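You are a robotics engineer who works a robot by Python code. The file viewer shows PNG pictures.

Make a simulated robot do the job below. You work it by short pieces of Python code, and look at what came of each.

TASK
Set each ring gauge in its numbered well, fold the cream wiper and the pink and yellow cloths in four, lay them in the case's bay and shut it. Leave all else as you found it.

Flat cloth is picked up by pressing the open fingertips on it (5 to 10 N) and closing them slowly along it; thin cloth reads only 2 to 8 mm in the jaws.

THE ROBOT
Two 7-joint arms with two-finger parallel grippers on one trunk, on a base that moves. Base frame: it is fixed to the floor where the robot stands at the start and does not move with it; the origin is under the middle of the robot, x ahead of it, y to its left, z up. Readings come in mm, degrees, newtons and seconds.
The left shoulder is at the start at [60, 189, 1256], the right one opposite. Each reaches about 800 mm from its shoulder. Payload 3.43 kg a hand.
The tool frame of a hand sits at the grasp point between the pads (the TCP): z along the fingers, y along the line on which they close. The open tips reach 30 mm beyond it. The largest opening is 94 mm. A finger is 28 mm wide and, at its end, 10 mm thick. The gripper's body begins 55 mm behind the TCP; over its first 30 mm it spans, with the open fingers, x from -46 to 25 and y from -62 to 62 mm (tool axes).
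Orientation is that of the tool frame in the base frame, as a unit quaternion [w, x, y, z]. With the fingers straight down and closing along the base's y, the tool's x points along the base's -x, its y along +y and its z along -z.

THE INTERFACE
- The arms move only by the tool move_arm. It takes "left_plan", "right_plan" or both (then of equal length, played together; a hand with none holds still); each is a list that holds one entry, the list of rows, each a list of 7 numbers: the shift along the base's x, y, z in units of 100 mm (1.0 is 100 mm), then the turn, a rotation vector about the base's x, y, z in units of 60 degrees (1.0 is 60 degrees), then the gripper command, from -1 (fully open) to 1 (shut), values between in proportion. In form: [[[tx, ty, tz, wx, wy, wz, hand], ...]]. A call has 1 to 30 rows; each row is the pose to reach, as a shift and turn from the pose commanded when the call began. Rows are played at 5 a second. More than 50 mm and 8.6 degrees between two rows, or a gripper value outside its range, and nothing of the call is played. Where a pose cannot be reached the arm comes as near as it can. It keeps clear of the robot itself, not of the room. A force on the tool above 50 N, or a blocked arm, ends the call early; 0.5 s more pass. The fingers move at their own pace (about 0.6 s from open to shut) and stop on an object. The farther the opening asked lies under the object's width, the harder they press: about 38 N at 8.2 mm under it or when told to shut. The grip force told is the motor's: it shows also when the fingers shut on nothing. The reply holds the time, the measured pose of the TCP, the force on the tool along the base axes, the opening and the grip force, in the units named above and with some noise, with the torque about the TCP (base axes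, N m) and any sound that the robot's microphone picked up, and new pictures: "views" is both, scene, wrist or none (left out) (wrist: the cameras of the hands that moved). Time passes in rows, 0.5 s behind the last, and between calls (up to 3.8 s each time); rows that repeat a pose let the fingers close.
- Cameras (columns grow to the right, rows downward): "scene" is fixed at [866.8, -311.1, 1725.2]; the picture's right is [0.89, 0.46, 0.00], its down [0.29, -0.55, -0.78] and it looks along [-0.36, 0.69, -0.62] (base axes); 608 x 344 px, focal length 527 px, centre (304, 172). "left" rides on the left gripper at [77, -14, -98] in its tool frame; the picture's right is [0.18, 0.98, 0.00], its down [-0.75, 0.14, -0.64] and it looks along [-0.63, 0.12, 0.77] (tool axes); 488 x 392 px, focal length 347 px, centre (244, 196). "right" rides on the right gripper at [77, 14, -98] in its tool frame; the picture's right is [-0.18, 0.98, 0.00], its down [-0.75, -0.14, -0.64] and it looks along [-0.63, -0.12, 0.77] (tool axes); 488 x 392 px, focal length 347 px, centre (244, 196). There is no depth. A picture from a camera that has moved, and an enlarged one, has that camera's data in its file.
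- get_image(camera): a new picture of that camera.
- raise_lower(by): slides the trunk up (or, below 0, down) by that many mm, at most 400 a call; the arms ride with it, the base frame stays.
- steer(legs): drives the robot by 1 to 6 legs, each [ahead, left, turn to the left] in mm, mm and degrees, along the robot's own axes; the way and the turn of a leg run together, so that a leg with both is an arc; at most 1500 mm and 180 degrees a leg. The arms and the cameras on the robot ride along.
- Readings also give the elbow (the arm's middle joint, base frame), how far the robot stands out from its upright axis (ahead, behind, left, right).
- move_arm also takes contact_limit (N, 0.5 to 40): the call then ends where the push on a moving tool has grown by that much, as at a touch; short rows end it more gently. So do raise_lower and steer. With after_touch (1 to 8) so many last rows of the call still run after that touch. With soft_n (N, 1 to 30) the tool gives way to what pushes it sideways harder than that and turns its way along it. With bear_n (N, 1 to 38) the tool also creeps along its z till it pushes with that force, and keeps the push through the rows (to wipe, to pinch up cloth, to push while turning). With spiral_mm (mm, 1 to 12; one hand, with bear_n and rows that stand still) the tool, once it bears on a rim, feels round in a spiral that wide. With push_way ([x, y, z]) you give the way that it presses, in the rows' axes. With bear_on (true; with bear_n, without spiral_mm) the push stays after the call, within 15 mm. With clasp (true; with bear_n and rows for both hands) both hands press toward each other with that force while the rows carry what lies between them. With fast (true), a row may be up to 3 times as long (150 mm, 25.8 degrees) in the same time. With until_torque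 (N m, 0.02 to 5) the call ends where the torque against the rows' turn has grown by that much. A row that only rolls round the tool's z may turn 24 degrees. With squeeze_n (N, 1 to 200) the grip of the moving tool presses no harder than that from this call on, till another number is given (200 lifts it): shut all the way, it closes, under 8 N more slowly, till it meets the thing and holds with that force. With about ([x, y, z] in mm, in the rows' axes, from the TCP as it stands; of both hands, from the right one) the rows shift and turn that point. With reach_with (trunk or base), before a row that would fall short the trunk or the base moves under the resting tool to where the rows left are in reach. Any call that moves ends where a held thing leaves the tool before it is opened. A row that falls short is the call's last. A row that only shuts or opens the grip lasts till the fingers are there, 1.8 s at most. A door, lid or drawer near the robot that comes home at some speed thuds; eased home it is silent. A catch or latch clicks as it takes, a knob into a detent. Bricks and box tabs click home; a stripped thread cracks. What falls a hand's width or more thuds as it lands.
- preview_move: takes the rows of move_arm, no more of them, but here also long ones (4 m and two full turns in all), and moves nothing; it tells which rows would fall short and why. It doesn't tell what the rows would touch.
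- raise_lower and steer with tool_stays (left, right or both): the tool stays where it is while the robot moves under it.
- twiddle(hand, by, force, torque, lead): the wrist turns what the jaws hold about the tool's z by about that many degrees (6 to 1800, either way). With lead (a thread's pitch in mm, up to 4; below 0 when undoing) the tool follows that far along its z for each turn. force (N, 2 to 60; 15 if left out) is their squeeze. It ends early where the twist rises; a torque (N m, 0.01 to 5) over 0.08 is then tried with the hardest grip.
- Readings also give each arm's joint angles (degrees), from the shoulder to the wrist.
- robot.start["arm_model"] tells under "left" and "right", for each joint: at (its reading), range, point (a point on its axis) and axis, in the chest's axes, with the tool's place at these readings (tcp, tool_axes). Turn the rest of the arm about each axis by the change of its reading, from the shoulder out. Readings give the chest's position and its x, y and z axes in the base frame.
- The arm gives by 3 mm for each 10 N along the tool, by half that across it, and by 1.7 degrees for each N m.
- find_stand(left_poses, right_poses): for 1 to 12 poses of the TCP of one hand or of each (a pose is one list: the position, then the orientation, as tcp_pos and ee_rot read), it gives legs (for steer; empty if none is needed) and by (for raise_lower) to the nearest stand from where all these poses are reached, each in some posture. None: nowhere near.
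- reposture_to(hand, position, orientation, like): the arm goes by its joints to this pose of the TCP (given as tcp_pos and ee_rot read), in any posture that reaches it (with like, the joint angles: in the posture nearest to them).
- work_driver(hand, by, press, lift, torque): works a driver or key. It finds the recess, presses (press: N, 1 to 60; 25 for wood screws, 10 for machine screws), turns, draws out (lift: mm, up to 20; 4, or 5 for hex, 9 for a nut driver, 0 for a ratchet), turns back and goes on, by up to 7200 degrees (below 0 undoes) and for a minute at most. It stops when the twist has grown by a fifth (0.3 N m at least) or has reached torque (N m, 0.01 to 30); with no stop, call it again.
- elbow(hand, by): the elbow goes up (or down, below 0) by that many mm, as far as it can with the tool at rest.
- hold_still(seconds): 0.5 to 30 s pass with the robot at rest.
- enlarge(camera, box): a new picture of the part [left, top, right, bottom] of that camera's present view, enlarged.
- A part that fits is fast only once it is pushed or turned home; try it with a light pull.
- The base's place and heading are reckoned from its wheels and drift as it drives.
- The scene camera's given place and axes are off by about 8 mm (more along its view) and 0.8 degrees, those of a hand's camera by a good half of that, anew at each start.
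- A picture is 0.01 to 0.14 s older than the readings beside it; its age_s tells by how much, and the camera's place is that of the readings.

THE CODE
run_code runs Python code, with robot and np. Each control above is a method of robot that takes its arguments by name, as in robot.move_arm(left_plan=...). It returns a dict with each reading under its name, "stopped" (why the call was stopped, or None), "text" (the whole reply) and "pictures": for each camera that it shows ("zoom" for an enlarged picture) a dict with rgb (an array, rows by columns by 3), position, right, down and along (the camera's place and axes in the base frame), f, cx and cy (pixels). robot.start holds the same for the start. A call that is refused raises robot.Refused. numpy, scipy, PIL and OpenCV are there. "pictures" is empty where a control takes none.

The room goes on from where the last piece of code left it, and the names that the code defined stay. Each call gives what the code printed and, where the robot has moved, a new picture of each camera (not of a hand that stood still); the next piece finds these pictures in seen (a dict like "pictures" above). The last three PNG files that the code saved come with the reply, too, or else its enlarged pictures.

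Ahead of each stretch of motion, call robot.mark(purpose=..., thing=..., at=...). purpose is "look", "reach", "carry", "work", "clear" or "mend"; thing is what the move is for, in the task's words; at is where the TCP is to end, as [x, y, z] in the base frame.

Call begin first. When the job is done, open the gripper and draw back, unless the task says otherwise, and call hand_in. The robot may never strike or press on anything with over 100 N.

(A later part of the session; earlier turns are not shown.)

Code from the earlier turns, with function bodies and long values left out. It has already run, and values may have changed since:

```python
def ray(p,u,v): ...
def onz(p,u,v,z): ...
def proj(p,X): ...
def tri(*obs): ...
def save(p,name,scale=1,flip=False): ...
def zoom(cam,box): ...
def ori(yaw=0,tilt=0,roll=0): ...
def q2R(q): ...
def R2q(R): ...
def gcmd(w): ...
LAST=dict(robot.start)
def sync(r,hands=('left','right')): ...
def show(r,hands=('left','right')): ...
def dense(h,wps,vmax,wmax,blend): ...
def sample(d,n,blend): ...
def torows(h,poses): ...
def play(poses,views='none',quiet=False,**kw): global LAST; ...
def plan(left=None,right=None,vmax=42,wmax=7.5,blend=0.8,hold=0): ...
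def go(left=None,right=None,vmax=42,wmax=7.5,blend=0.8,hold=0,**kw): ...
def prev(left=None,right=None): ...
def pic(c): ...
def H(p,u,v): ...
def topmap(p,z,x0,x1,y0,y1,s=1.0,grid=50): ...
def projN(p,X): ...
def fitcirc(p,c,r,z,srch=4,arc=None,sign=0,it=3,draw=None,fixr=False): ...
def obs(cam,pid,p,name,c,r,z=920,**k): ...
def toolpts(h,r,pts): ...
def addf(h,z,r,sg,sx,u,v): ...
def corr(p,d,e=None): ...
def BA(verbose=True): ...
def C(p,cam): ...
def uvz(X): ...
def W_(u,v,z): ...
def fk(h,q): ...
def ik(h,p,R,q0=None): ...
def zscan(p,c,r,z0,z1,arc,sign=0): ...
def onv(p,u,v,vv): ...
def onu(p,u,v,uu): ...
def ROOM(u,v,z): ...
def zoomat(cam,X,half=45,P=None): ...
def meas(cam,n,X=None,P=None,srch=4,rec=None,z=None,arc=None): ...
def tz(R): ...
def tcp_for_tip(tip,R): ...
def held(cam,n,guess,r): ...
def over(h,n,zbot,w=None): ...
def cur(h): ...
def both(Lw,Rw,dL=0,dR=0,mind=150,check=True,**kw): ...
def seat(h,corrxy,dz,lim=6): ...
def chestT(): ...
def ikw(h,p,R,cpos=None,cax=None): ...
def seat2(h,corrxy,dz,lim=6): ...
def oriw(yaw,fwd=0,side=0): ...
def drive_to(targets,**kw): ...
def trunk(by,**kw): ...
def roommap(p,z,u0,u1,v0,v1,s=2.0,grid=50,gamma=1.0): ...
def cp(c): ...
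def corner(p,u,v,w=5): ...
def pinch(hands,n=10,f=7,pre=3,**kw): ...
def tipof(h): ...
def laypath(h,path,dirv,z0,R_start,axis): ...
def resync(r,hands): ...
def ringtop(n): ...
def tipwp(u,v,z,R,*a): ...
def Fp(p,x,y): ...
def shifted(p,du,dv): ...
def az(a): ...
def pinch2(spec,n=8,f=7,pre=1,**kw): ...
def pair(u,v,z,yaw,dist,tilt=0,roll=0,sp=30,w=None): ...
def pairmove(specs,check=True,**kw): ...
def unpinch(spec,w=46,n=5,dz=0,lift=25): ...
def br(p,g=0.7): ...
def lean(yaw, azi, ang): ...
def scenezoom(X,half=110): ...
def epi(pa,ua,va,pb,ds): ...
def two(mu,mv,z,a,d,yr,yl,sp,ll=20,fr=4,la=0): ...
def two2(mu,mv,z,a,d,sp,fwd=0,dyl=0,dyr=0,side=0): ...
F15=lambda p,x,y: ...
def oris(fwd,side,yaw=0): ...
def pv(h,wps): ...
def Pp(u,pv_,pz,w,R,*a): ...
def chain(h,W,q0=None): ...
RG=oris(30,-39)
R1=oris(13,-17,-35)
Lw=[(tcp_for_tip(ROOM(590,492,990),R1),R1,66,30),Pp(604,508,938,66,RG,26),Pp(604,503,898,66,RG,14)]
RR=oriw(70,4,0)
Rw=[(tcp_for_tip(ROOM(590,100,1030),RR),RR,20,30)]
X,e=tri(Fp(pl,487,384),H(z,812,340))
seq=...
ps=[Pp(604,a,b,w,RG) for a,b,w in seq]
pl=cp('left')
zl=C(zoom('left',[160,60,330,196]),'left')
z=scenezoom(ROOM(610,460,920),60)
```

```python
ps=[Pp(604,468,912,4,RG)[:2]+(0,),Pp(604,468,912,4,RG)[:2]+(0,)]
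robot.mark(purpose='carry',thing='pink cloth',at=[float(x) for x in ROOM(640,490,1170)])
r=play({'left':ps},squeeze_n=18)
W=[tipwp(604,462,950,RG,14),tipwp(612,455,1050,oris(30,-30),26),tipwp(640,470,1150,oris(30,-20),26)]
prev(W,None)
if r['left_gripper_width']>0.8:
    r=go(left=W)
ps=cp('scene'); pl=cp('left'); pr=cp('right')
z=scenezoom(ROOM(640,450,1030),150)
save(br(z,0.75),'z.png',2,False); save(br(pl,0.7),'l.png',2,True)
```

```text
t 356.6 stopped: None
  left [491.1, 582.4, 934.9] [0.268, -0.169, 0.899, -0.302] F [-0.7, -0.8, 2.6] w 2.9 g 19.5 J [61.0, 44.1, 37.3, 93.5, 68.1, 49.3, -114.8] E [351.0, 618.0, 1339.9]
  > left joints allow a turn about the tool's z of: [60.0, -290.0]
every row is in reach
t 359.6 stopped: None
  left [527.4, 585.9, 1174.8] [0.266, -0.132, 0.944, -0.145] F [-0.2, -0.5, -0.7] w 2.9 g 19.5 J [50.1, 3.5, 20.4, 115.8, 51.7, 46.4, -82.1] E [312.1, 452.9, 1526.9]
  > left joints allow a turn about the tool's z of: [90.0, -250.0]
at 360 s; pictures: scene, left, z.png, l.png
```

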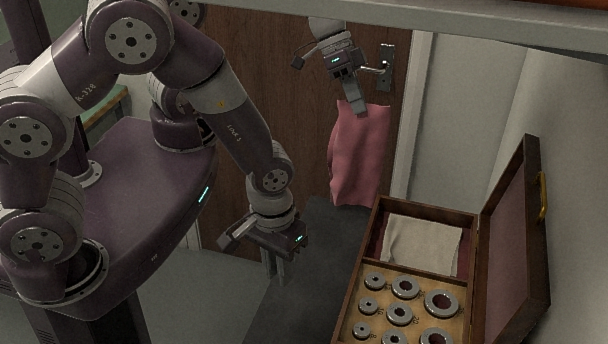

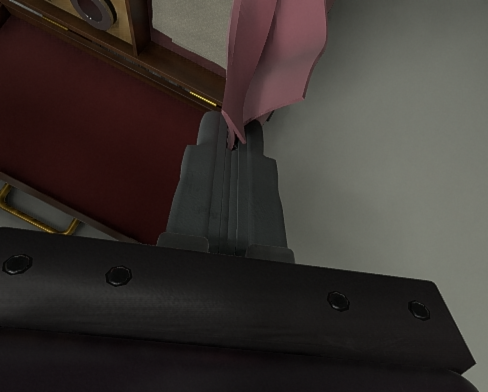

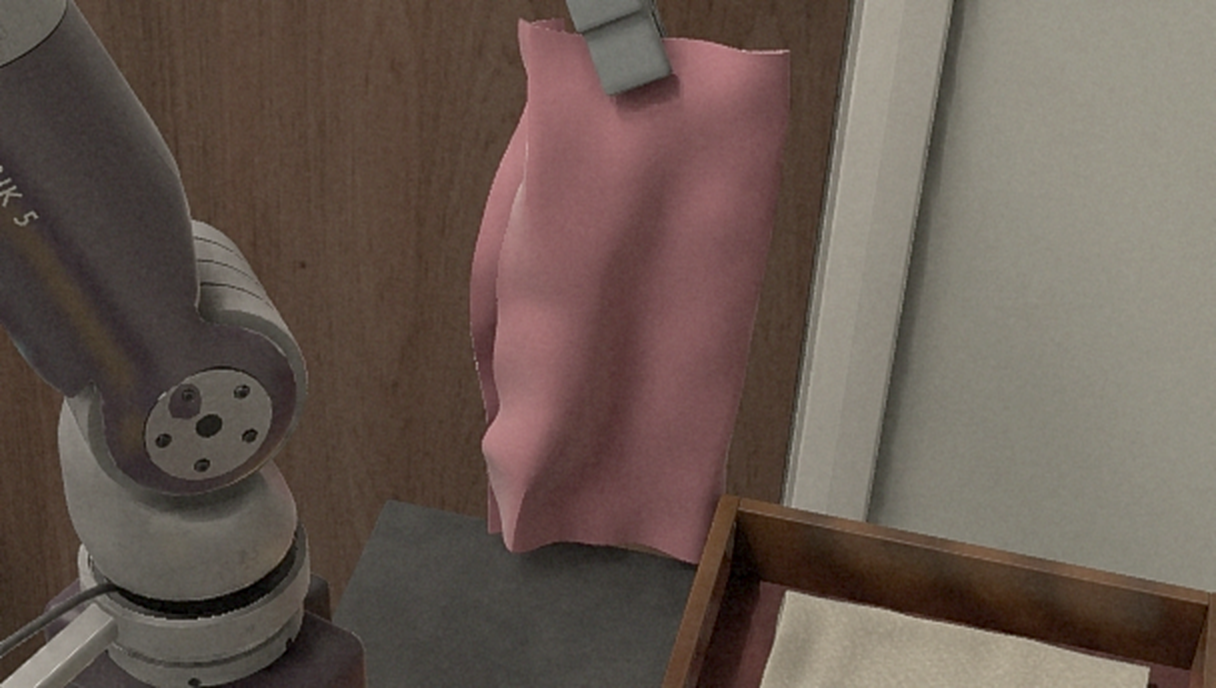

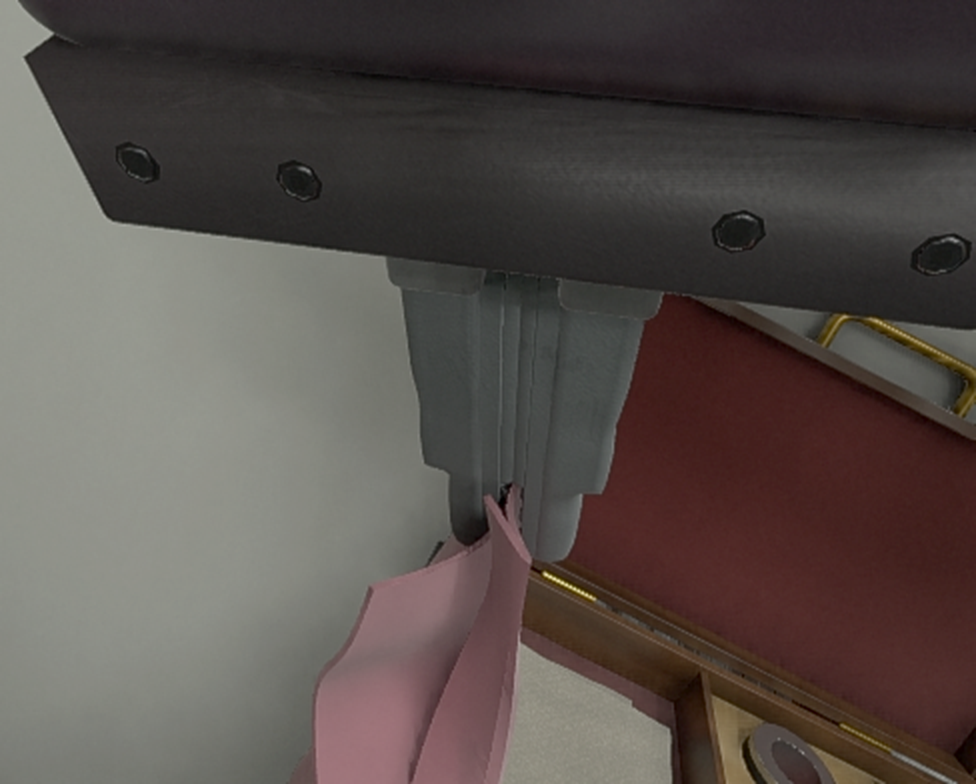

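```python
z1=scenezoom(ROOM(600,440,960),60); save(br(z1,0.75),'z1.png',2,False)
z2=scenezoom(ROOM(600,455,1110),60); save(br(z2,0.75),'z2.png',2,False)
zl=C(zoom('left',[180,0,360,145]),'left'); save(br(zl,0.6),'zl.png',2,True)
```

```text
at 363 s; pictures: z1.png, z2.png, zl.png
```

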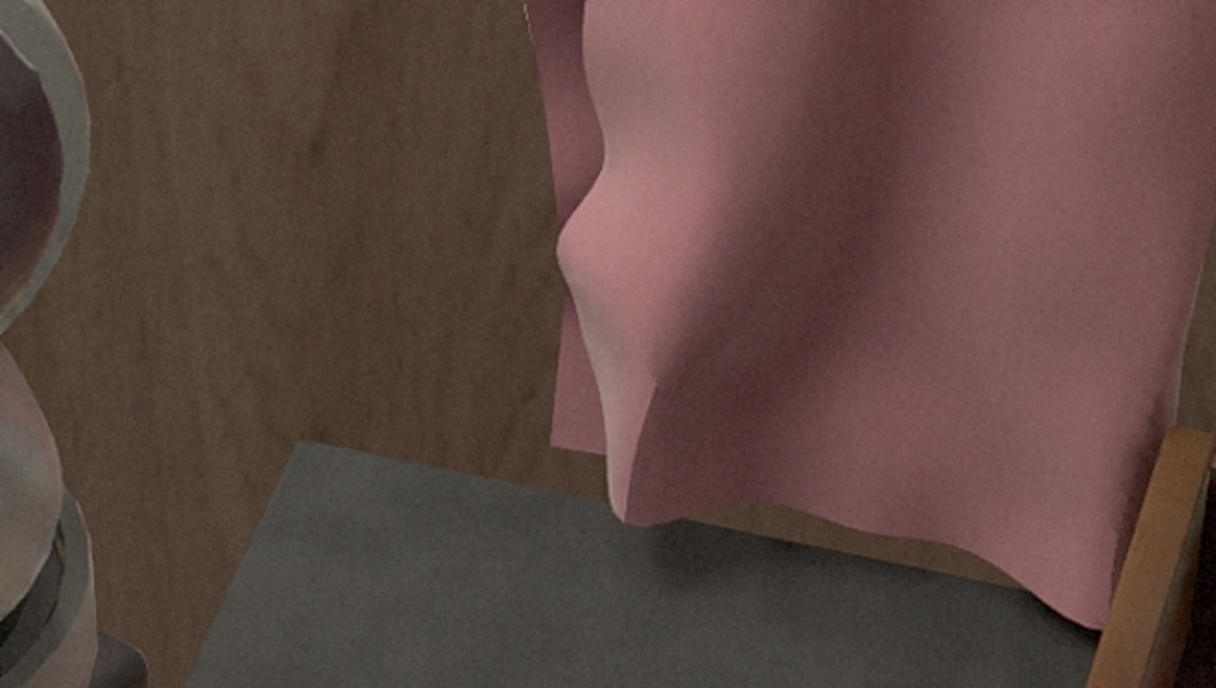

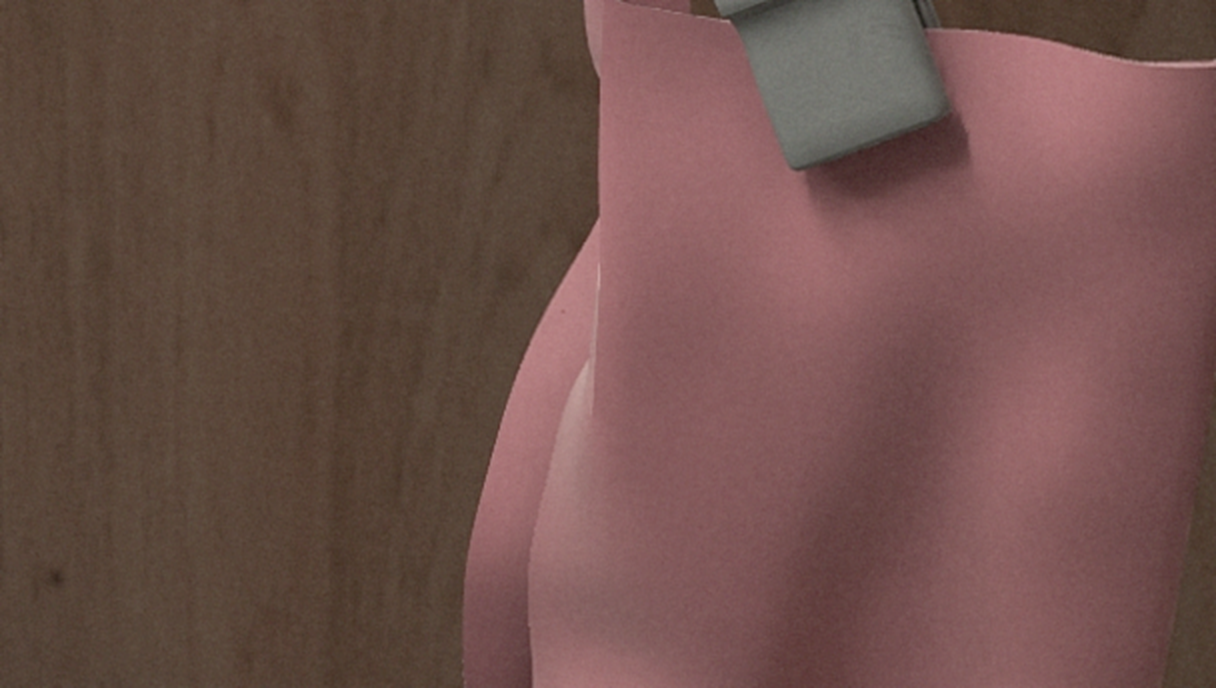

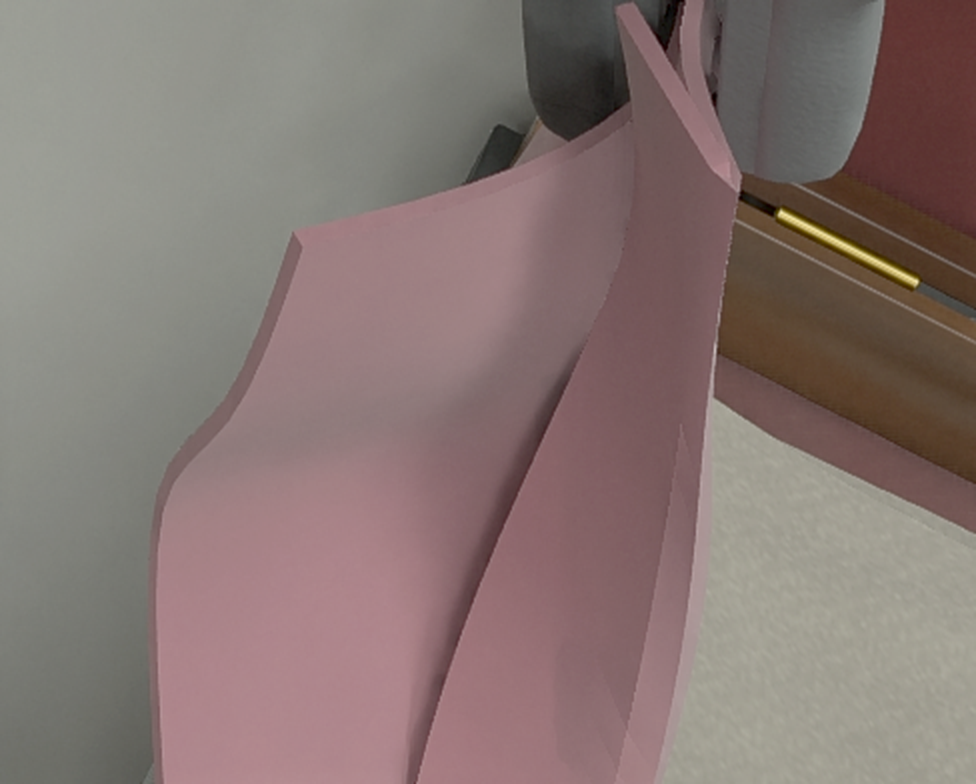

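```python
W=[tipwp(660,535,1135,oris(30,-18),24),tipwp(740,545,1120,oris(30,-17),26),tipwp(810,535,1110,oris(30,-17),22),tipwp(812,450,1080,oris(30,-18),22),tipwp(812,345,1062,oris(30,-20),22),tipwp(812,285,1056,oris(30,-24),16)]
for o in chain('left',W): print(o)
prev(W,None)
robot.mark(purpose='work',thing='pink cloth',at=[float(x) for x in W[-1][0]])
r=go(left=W)
ps=cp('scene'); pl=cp('left')
z=scenezoom(ROOM(812,380,970),110)
save(br(z,0.75),'z.png',2,False); save(br(pl,0.7),'l.png',2,True)
```

```text
([54, 15, 19, 104, 49, 48, -83], np.float64(0.0))
([46, 26, 15, 92, 48, 46, -74], np.float64(0.0))
([39, 37, 11, 80, 45, 45, -64], np.float64(0.0))
([30, 30, 19, 90, 57, 35, -70], np.float64(0.0))
([17, 23, 28, 95, 73, 26, -75], np.float64(0.0))
([10, 21, 32, 94, 83, 25, -78], np.float64(0.0))
every row is in reach
t 368.4 stopped: None
  left [730.0, 435.9, 1080.0] [0.27, -0.142, 0.936, -0.177] F [-0.4, -0.3, -0.5] w 2.9 g 19.2 J [10.3, 20.8, 33.0, 94.2, 83.9, 25.3, -78.8] E [451.0, 430.0, 1455.1]
  > left joints allow a turn about the tool's z of: [130.0, -260.0]
at 368 s; pictures: scene, left, z.png, l.png
```

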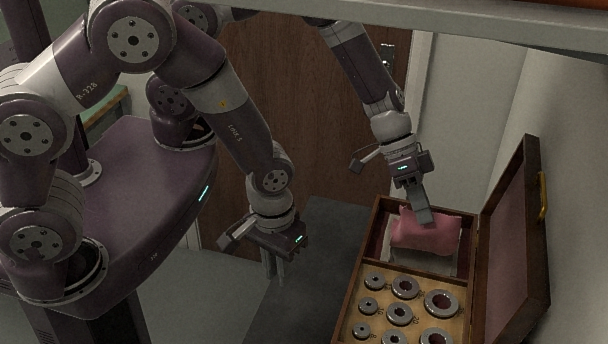

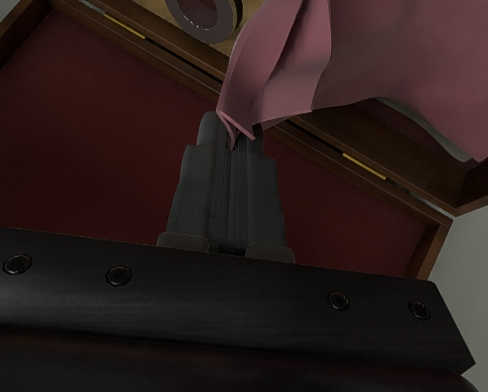

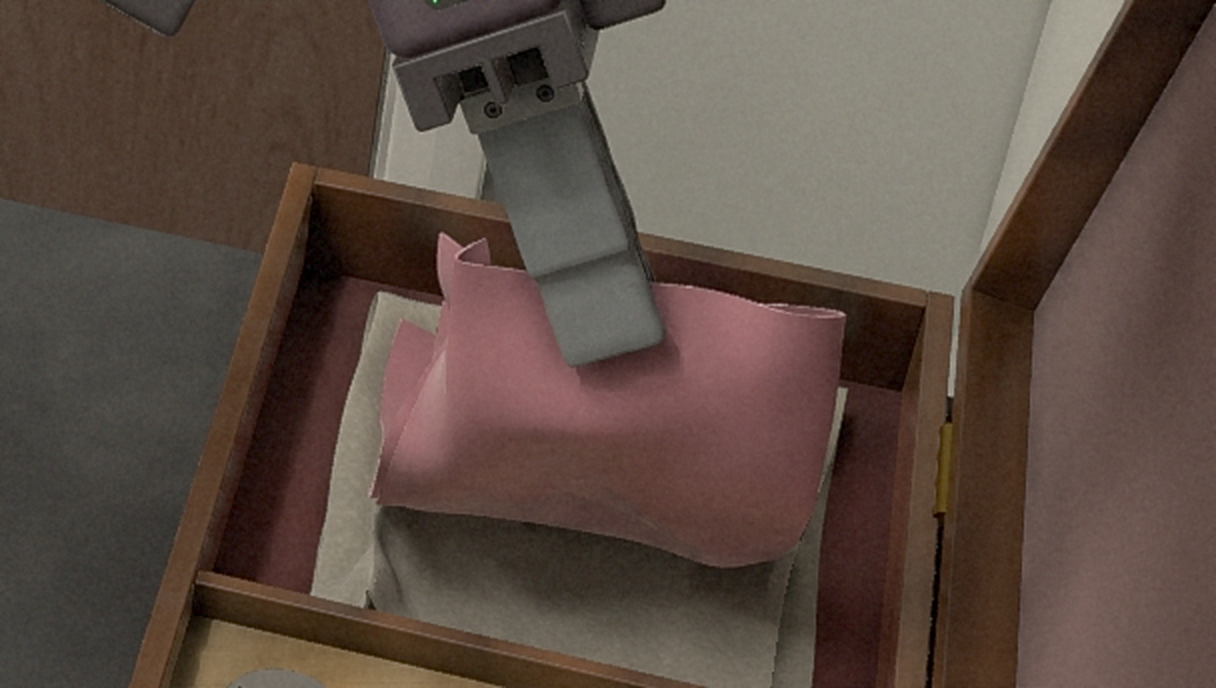

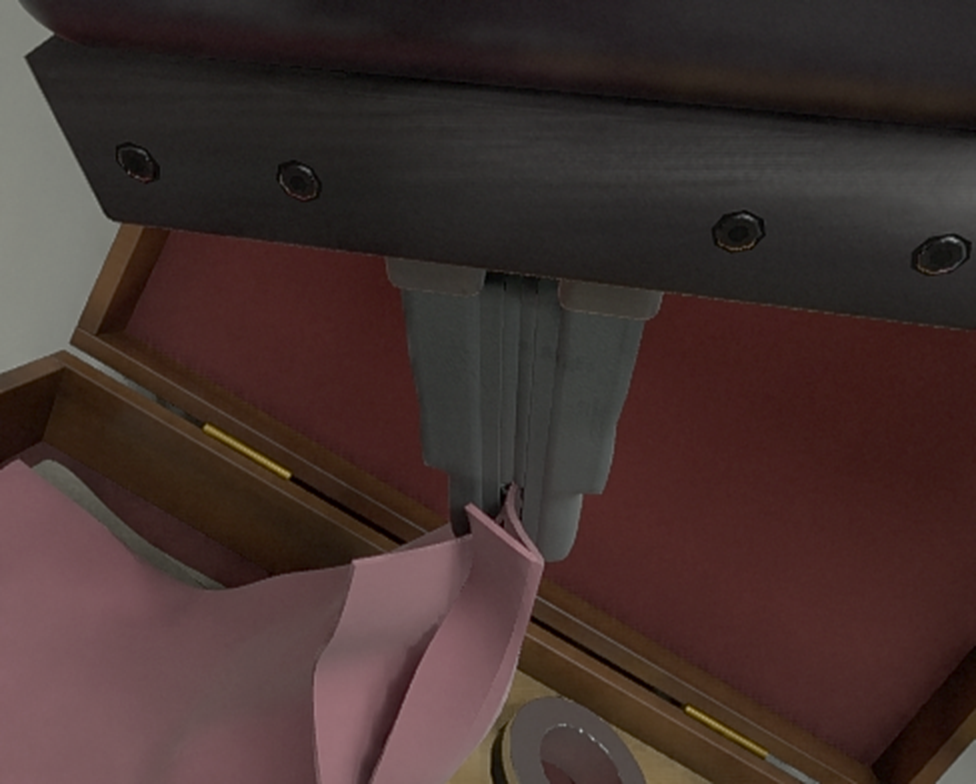

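```python
print('near',uvz(onz(*H(z,400,321),922)),'far',uvz(onz(*Fp(pl,20,462),922)))
print('wiper near-left',uvz(onz(*H(z,378,293),918)),'far-left',uvz(onz(*Fp(pl,48,460),918)),uvz(onz(*H(z,847,390),918)))
print('case corner',uvz(onz(*H(z,316,168),945)), uvz(onz(*H(z,926,293),945)), uvz(onz(*Fp(pl,62,366),945)))
for nm,xy in [('top near (inner layer)',(440,233)),('top hem',(456,256)),('top far',(844,314))]:
    print(nm,uvz(onv(*H(z,*xy),293)))
```

```text
near [743.08 422.57 922.  ] far [885.54 439.42 922.  ]
wiper near-left [733.06 438.62 918.  ] far-left [897.88 436.67 918.  ] [892.19 439.62 918.  ]
case corner [703.34 465.91 945.  ] [911.18 465.49 945.  ] [918.67 455.7  945.  ]
top near (inner layer) [ 759.26  293.   1077.52]
top hem [ 764.74  293.   1070.21]
top far [ 871.72  293.   1078.36]
at 368 s; pictures: none, as the robot has not moved
```

```python
RF=oris(30,-39,4)
W=[tipwp(812,332,1032,oris(30,-32,1),16),tipwp(812,382,990,oris(30,-38,3),16),tipwp(813,404,948,RF,11)]
prev(W,None)
robot.mark(purpose='work',thing='pink cloth',at=[float(x) for x in W[-1][0]])
r=go(left=W)
ps=cp('scene'); pl=cp('left')
z=scenezoom(ROOM(812,370,940),90)
save(br(z,0.75),'z.png',2,False); save(br(pl,0.7),'l.png',2,True)
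```

```text
every row is in reach
t 371.4 stopped: None
  left [706.7, 557.8, 967.8] [0.281, -0.199, 0.893, -0.291] F [-0.4, -0.6, -0.6] w 2.9 g 19.3 J [31.9, 46.9, 34.9, 73.1, 81.7, 46.0, -86.9] E [468.2, 544.0, 1336.9]
  > left joints allow a turn about the tool's z of: [110.0, -260.0]
at 371 s; pictures: scene, left, z.png, l.png
```

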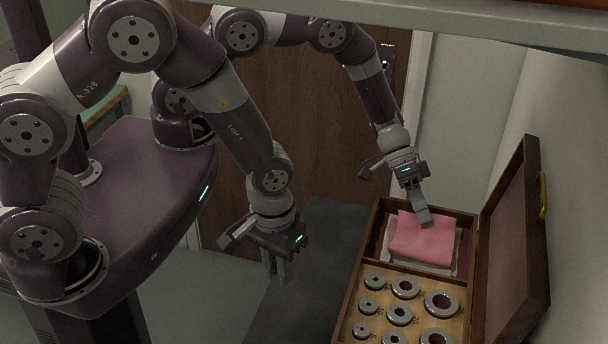

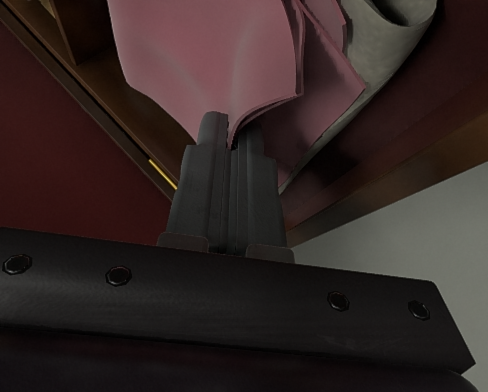

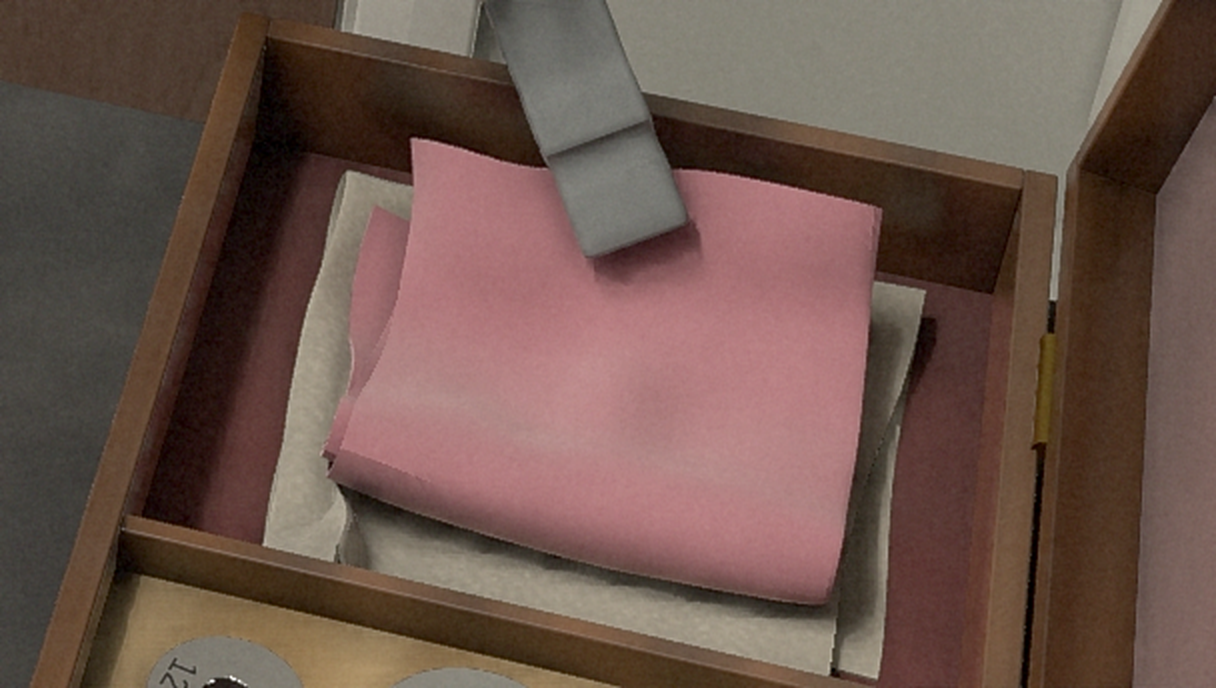

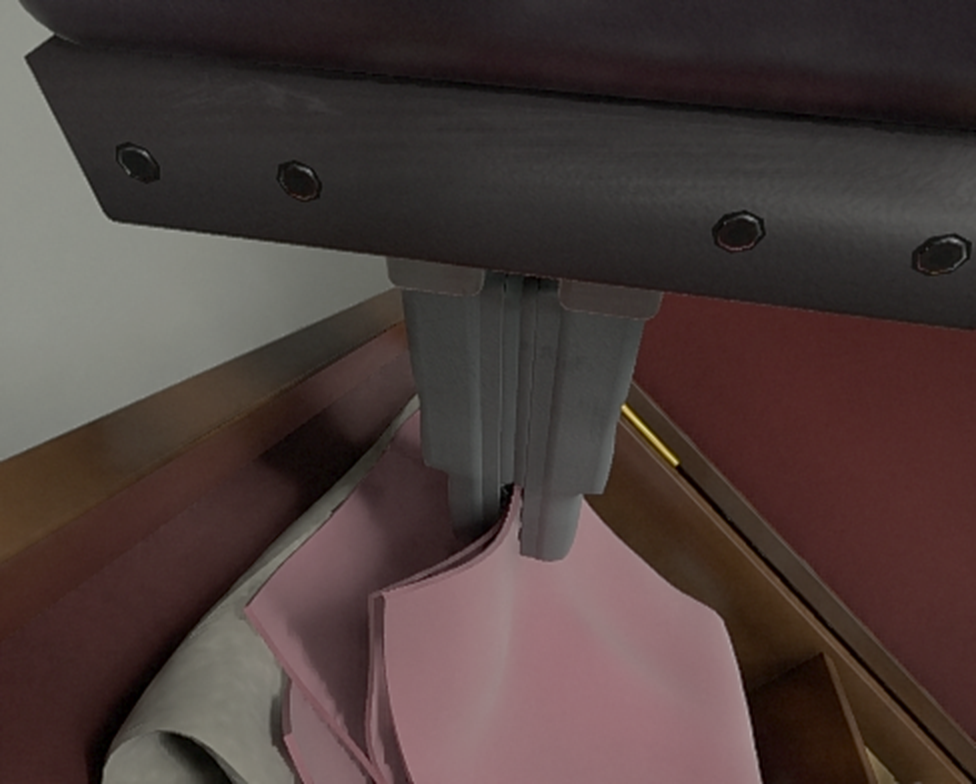

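```python
A,e=tri(Fp(pl,382,594),H(z,412,139)); print('top near',uvz(A),e)
B,e=tri(Fp(pl,247,608),H(z,373,207)); print('low near',uvz(B),e)
Cc,e=tri(Fp(pl,106,755),H(z,346,171)); print('wiper near',uvz(Cc),e)
print('top far',uvz(onz(*H(z,880,208),955)),uvz(onz(*H(z,880,208),945)))
print('low far?',uvz(onz(*Fp(pl,418,412),uvz(B)[2])))
print('fold',uvz(onz(*H(z,328,470),935)),uvz(onz(*H(z,828,600),935)))
```

```text
top near [750.89 420.02 952.1 ] [0.3, 0.3]
low near [748.1  426.16 927.56] [8.3, 8.3]
wiper near [732.35 431.36 923.72] [1.5, 1.5]
top far [874.29 427.64 955.  ] [875.2  439.06 945.  ]
low far? [848.82 432.67 927.56]
fold [749.75 307.99 935.  ] [875.44 302.61 935.  ]
at 371 s; pictures: none, as the robot has not moved
```

```python
seq=[(403,944,0),(403,944,12),(404,944,22),(412,945,24),(422,949,24),(433,960,24),(446,982,24),(462,1012,24),(475,1045,24)]
ps=[Pp(813,a,b,max(w,3),RF)[:2]+(w,) for a,b,w in seq]
ps[-2]=Pp(806,458,1012,24,oris(30,-34,3)); ps[-1]=Pp(790,462,1045,24,oris(28,-28,2))
print(robot.preview_move(left_plan=[torows('left',ps)])['text'])
robot.mark(purpose='clear',thing='pink cloth',at=[float(x) for x in ps[-1][0]])
r=play({'left':ps})
ps=cp('scene'); pl=cp('left')
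z=scenezoom(ROOM(812,370,940),90)
save(br(z,0.75),'z.png',2,False); save(br(pl,0.7),'l.png',2,True)
```

```text
every row is in reach
t 373.7 stopped: None
  left [678.5, 597.0, 1073.7] [0.258, -0.161, 0.929, -0.208] F [-0.3, -0.3, -0.7] w 24.0 g 0.0 J [34.9, 30.6, 28.6, 83.3, 61.3, 43.0, -72.9] E [427.0, 525.2, 1428.0]
  > left joints allow a turn about the tool's z of: [110.0, -250.0]
at 374 s; pictures: scene, left, z.png, l.png
```

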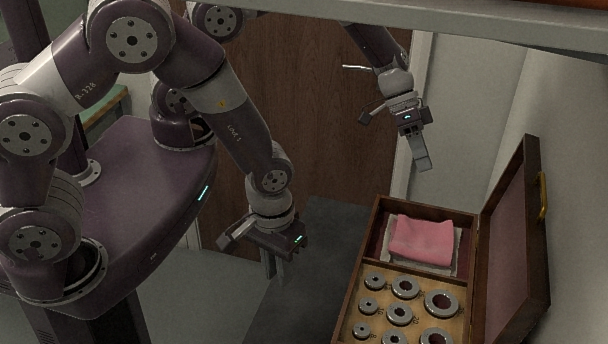

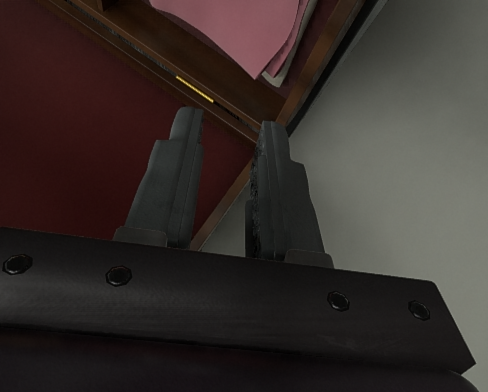

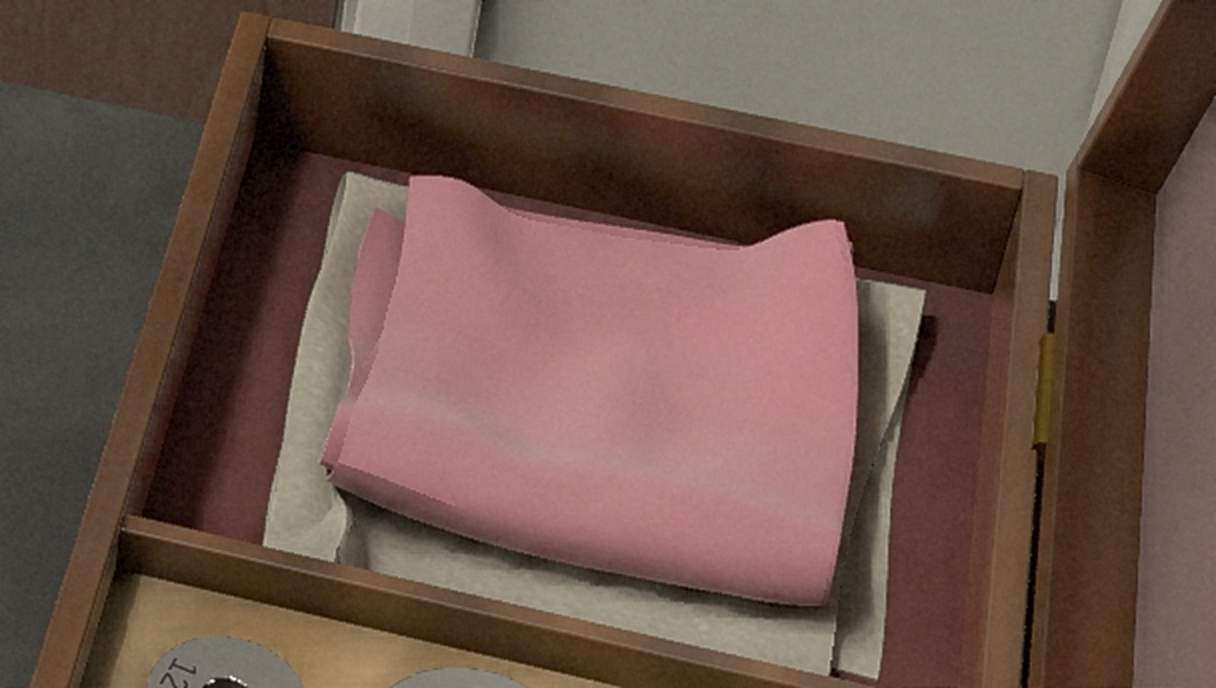

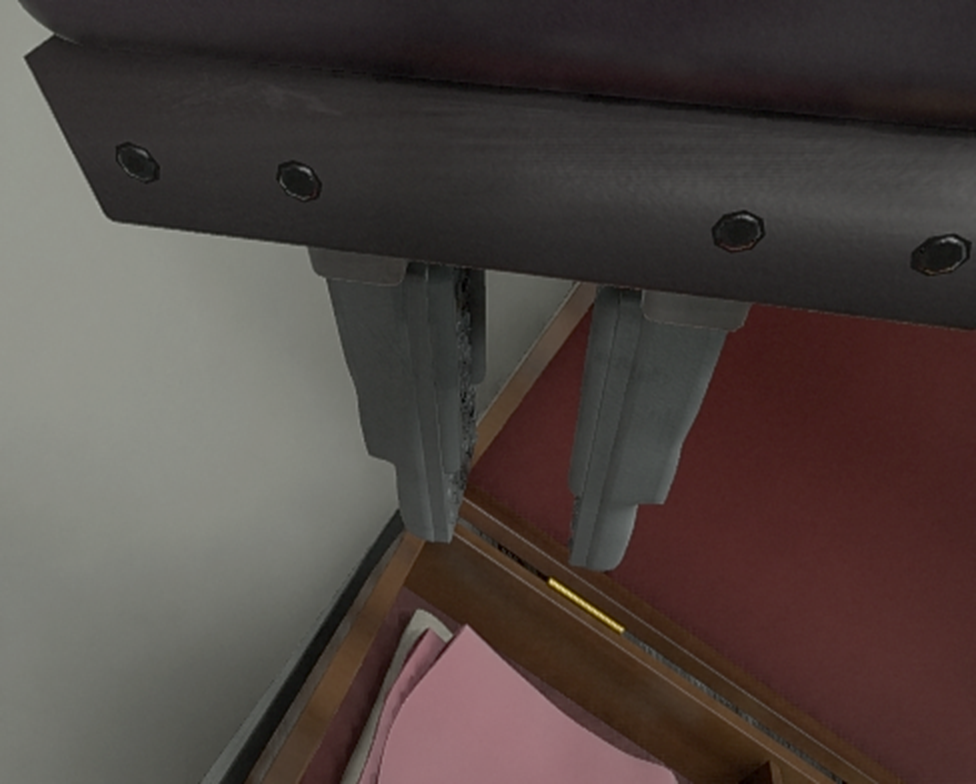

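```python
A,e=tri(Fp(pl,467,626),H(z,843,221)); print('pink far corner',uvz(A),e)
print(LAST['robot x, y, heading'],uvz(np.r_[LAST['robot x, y, heading'][:2],0]))
RL=oriw(-90,3,0); RR=oriw(90,3,0)
Lw=[(tcp_for_tip(ROOM(690,380,1085),oris(14,-12,-40)),oris(14,-12,-40),38,40),(tcp_for_tip(ROOM(612,245,1095),RL),RL,38,40)]
Rw=[(tcp_for_tip(ROOM(600,-3,1095),RR),RR,38,30)]
robot.mark(purpose='reach',thing='yellow cloth',at=[float(x) for x in ROOM(585,-364,1125)])
r=both(Lw,Rw,mind=150,views='none',)
```

```text
pink far corner [865.5  422.73 952.05] [0.1, 0.1]
[228.4, 165.2, 9.3] [254.68 120.81   0.  ]
gap [410, 414, 420, 426, 432, 425, 412, 396, 375, 355, 334, 313, 293, 273, 254, 248]
t 377.2 stopped: None
  left [555.9, 351.8, 1125.5] [0.015, 0.637, 0.77, 0.022] F [0.1, 0.1, 0.1] w 37.8 g 0.1 J [-11.8, -3.0, 30.2, 115.4, -1.8, 34.6, -75.0] E [352.0, 358.1, 1524.0]
  right [588.1, 104.2, 1122.6] [-0.019, 0.767, -0.641, 0.016] F [-0.4, -0.1, -0.4] w 37.0 g 0.1 J [-14.4, 0.2, 24.8, 119.6, -1.1, 32.6, -75.8] E [408.1, 29.1, 1528.2]
  > left joints allow a turn about the tool's z of: [90.0, -240.0]
  > right joints allow a turn about the tool's z of: [240.0, -90.0]
at 377 s; pictures: scene, right, left
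```

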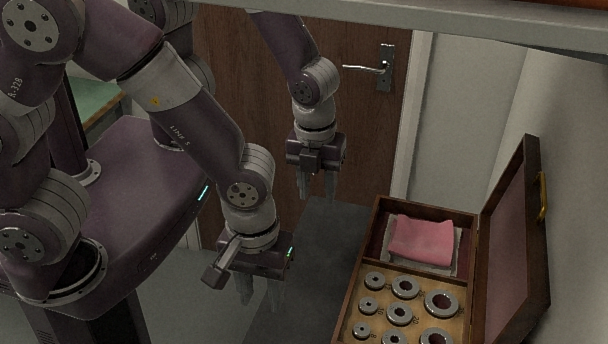

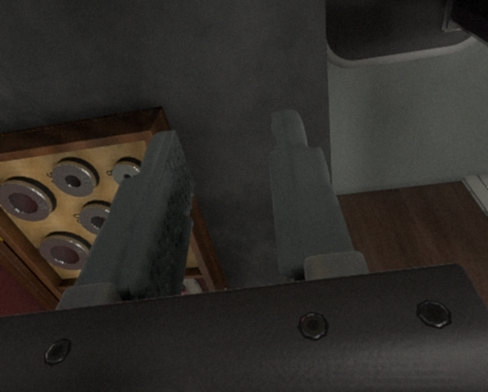

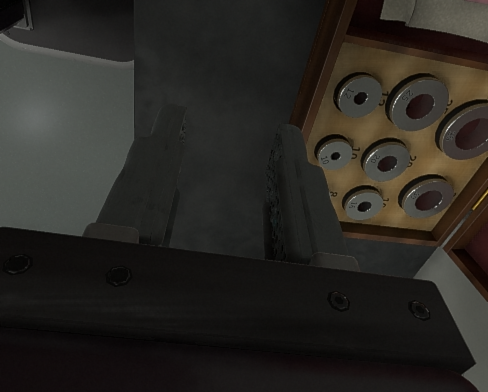

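```python
robot.mark(purpose='reach',thing='yellow cloth',at=[float(x) for x in ROOM(580,-409,1125)])
r=drive_to([(232,60,9.3),(232,-285,9.3)])
print(uvz(tipof('left')),uvz(tipof('right')))
pl=cp('left'); pr=cp('right')
save(br(pl,0.8),'l.png',2,True); save(br(pr,0.8),'r.png',2,True)
```

```text
[[-21.40222350042731, -61.272769188967324, 0.0], [7.22513485975815, -344.92433579882163, 0.0]]
t 380.2 stopped: None
  left [606.1, -47.1, 1124.8] [0.015, 0.638, 0.77, 0.02] F [-0.1, 0.3, 0.0] w 37.8 g 0.0 J [-11.6, -3.0, 30.2, 115.4, -1.6, 34.6, -75.2] E [404.1, -43.1, 1524.1]
  right [638.1, -294.7, 1122.8] [-0.018, 0.766, -0.643, 0.016] F [-0.5, -0.1, 0.1] w 37.0 g 0.1 J [-14.4, 0.2, 24.8, 119.6, -1.1, 32.6, -75.9] E [458.1, -372.0, 1528.0]
base [ 230.27 -281.98    0.  ] 8.8
[ 588.86 -156.69 1094.84] [ 575.15 -406.1  1092.83]
at 380 s; pictures: scene, right, left, l.png, r.png
```

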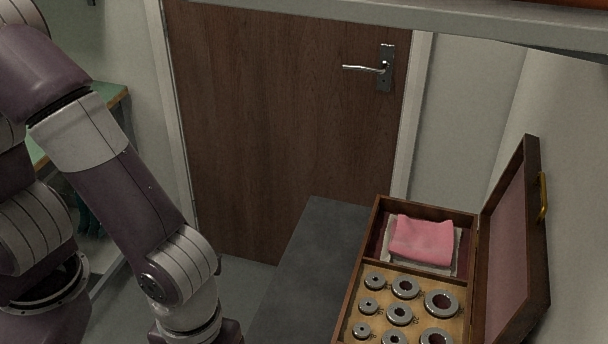

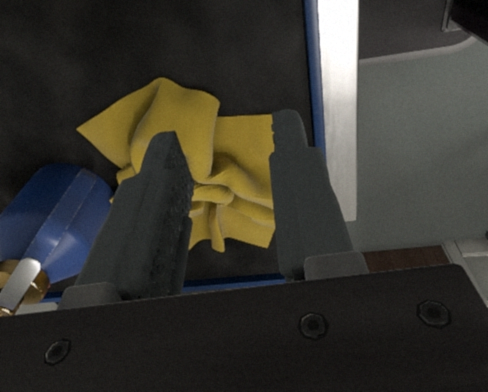

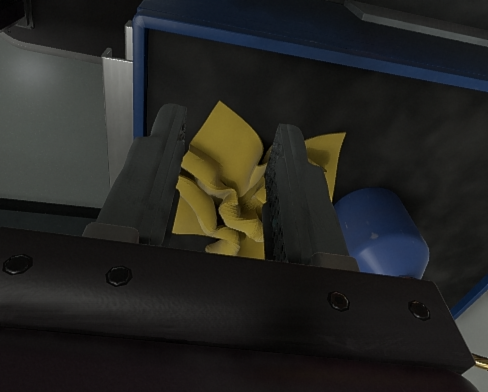

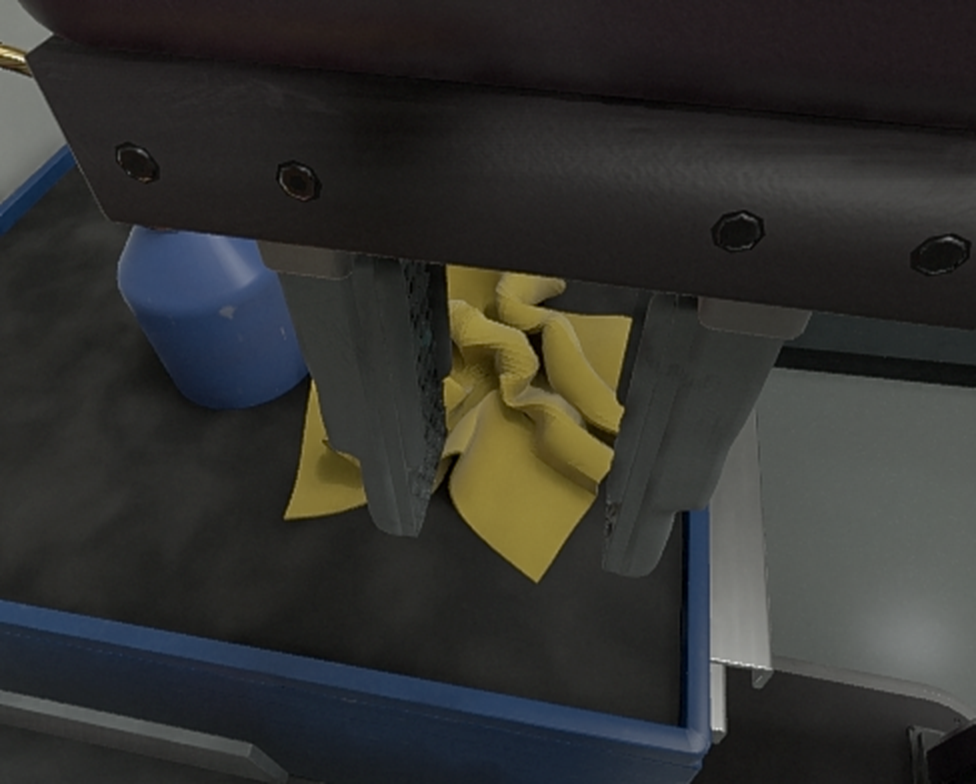

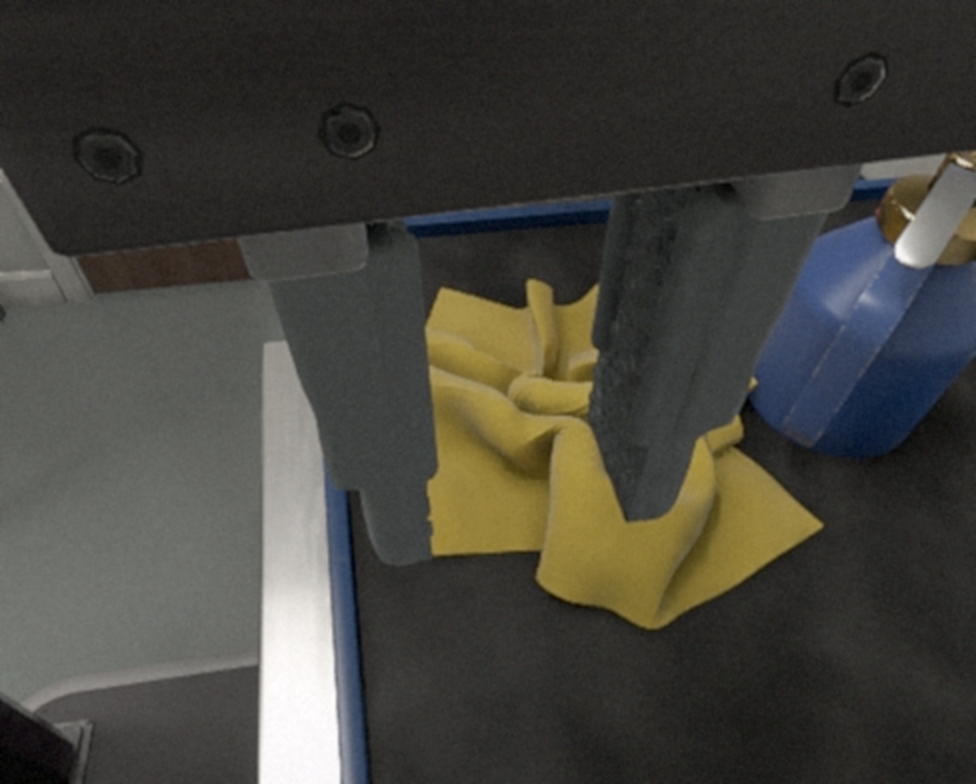

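```python
zl=C(zoom('left',[150,80,360,260]),'left'); zr=C(zoom('right',[60,60,320,270]),'right')
save(roommap(zl,964,520,760,-420,-160,3.5,25,0.8),'m.png',1,False)
save(roommap(zr,964,520,760,-420,-160,3.5,25,0.8),'m2.png',1,False)
save(br(zl,0.8),'zl.png',2,True)
```

```text
at 380 s; pictures: m.png, m2.png, zl.png
```

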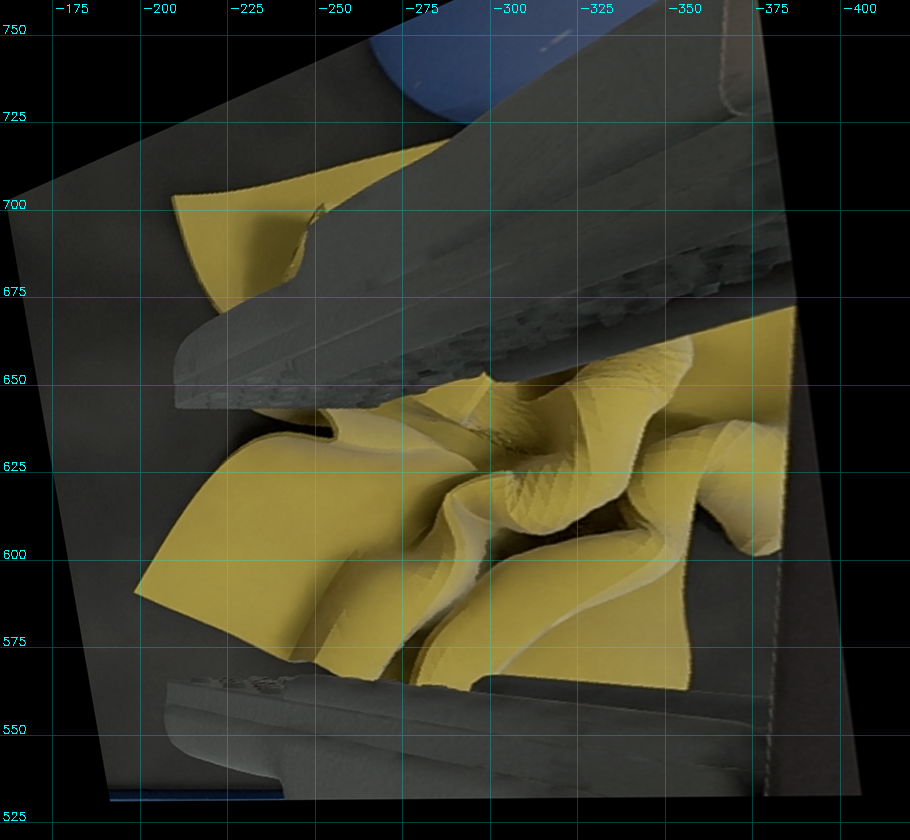

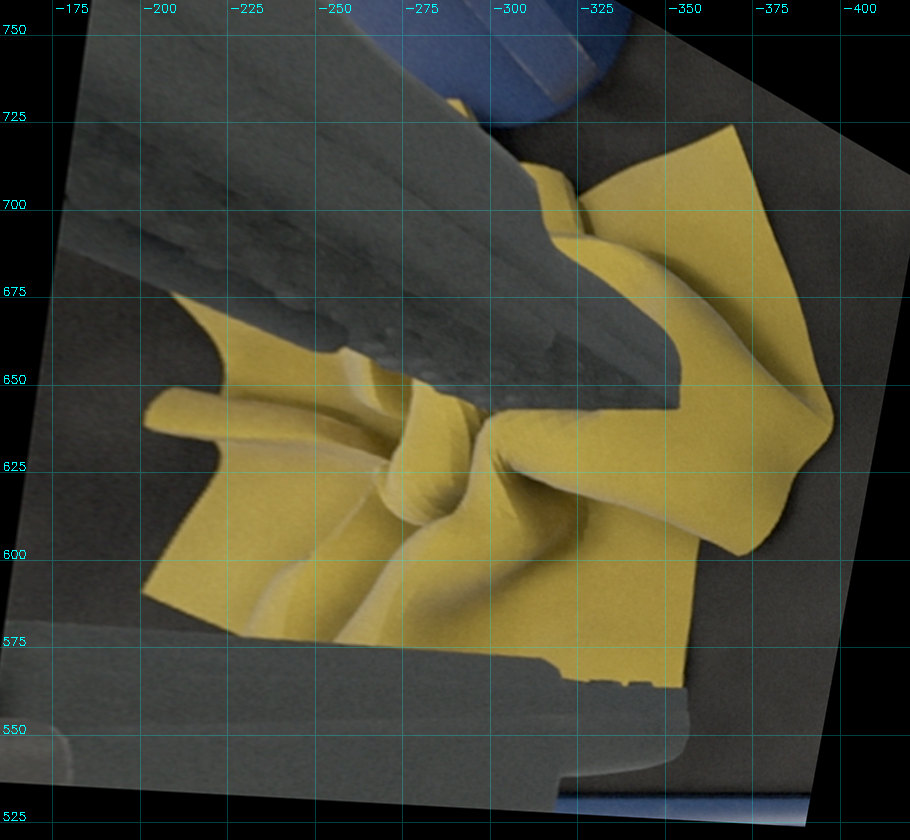

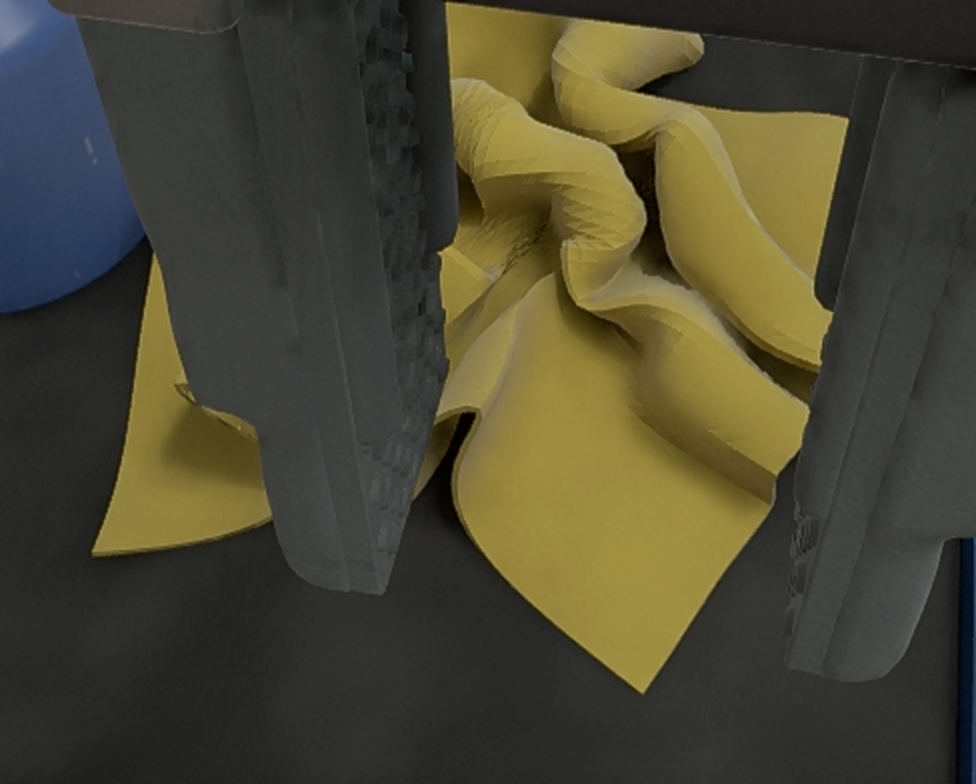

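```python
NL=np.array([591,-199.]); c=NL+18*np.array([np.cos(np.radians(245)),np.sin(np.radians(245))])+26*np.array([np.cos(np.radians(335)),np.sin(np.radians(335))]); print(c)
RL=oriw(-115,0,0); RR=oriw(88,0,0)
Lw=[(tcp_for_tip(ROOM(c[0]-3,c[1]+6,1020),RL),RL,33,32),(tcp_for_tip(ROOM(c[0],c[1],975),RL),RL,33,18)]
Rw=[(tcp_for_tip(ROOM(586,-398,1045),RR),RR,33,14)]
robot.mark(purpose='reach',thing='yellow cloth',at=[float(x) for x in Lw[-1][0]])
r=both(Lw,Rw,mind=150,views='none')
pl=cp('left'); pr=cp('right')
save(br(pl,0.7),'l.png',2,True); save(br(pr,0.8),'r.png',2,True)
save(roommap(pl,964,540,700,-300,-160,5,25,0.7),'m.png',1,False)
```

```text
[ 606.96 -226.3 ]
gap [243, 226, 207, 189, 178, 175, 173, 172]
t 382.6 stopped: None
  left [638.5, -114.5, 1005.0] [0.002, 0.791, 0.612, 0.0] F [0.1, 0.1, 0.3] w 31.9 g 0.1 J [-21.8, 19.1, 37.3, 101.7, 0.1, 21.5, -91.7] E [507.1, -84.1, 1449.0]
  right [649.6, -287.2, 1074.4] [-0.001, 0.759, -0.651, -0.003] F [0.0, 0.0, 0.2] w 33.9 g 0.0 J [-14.9, 9.2, 28.1, 114.5, 0.6, 28.1, -75.6] E [502.9, -351.9, 1502.0]
  > left joints allow a turn about the tool's z of: [80.0, -260.0]
  > right joints allow a turn about the tool's z of: [240.0, -90.0]
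at 383 s; pictures: scene, right, left, l.png, r.png, m.png
```

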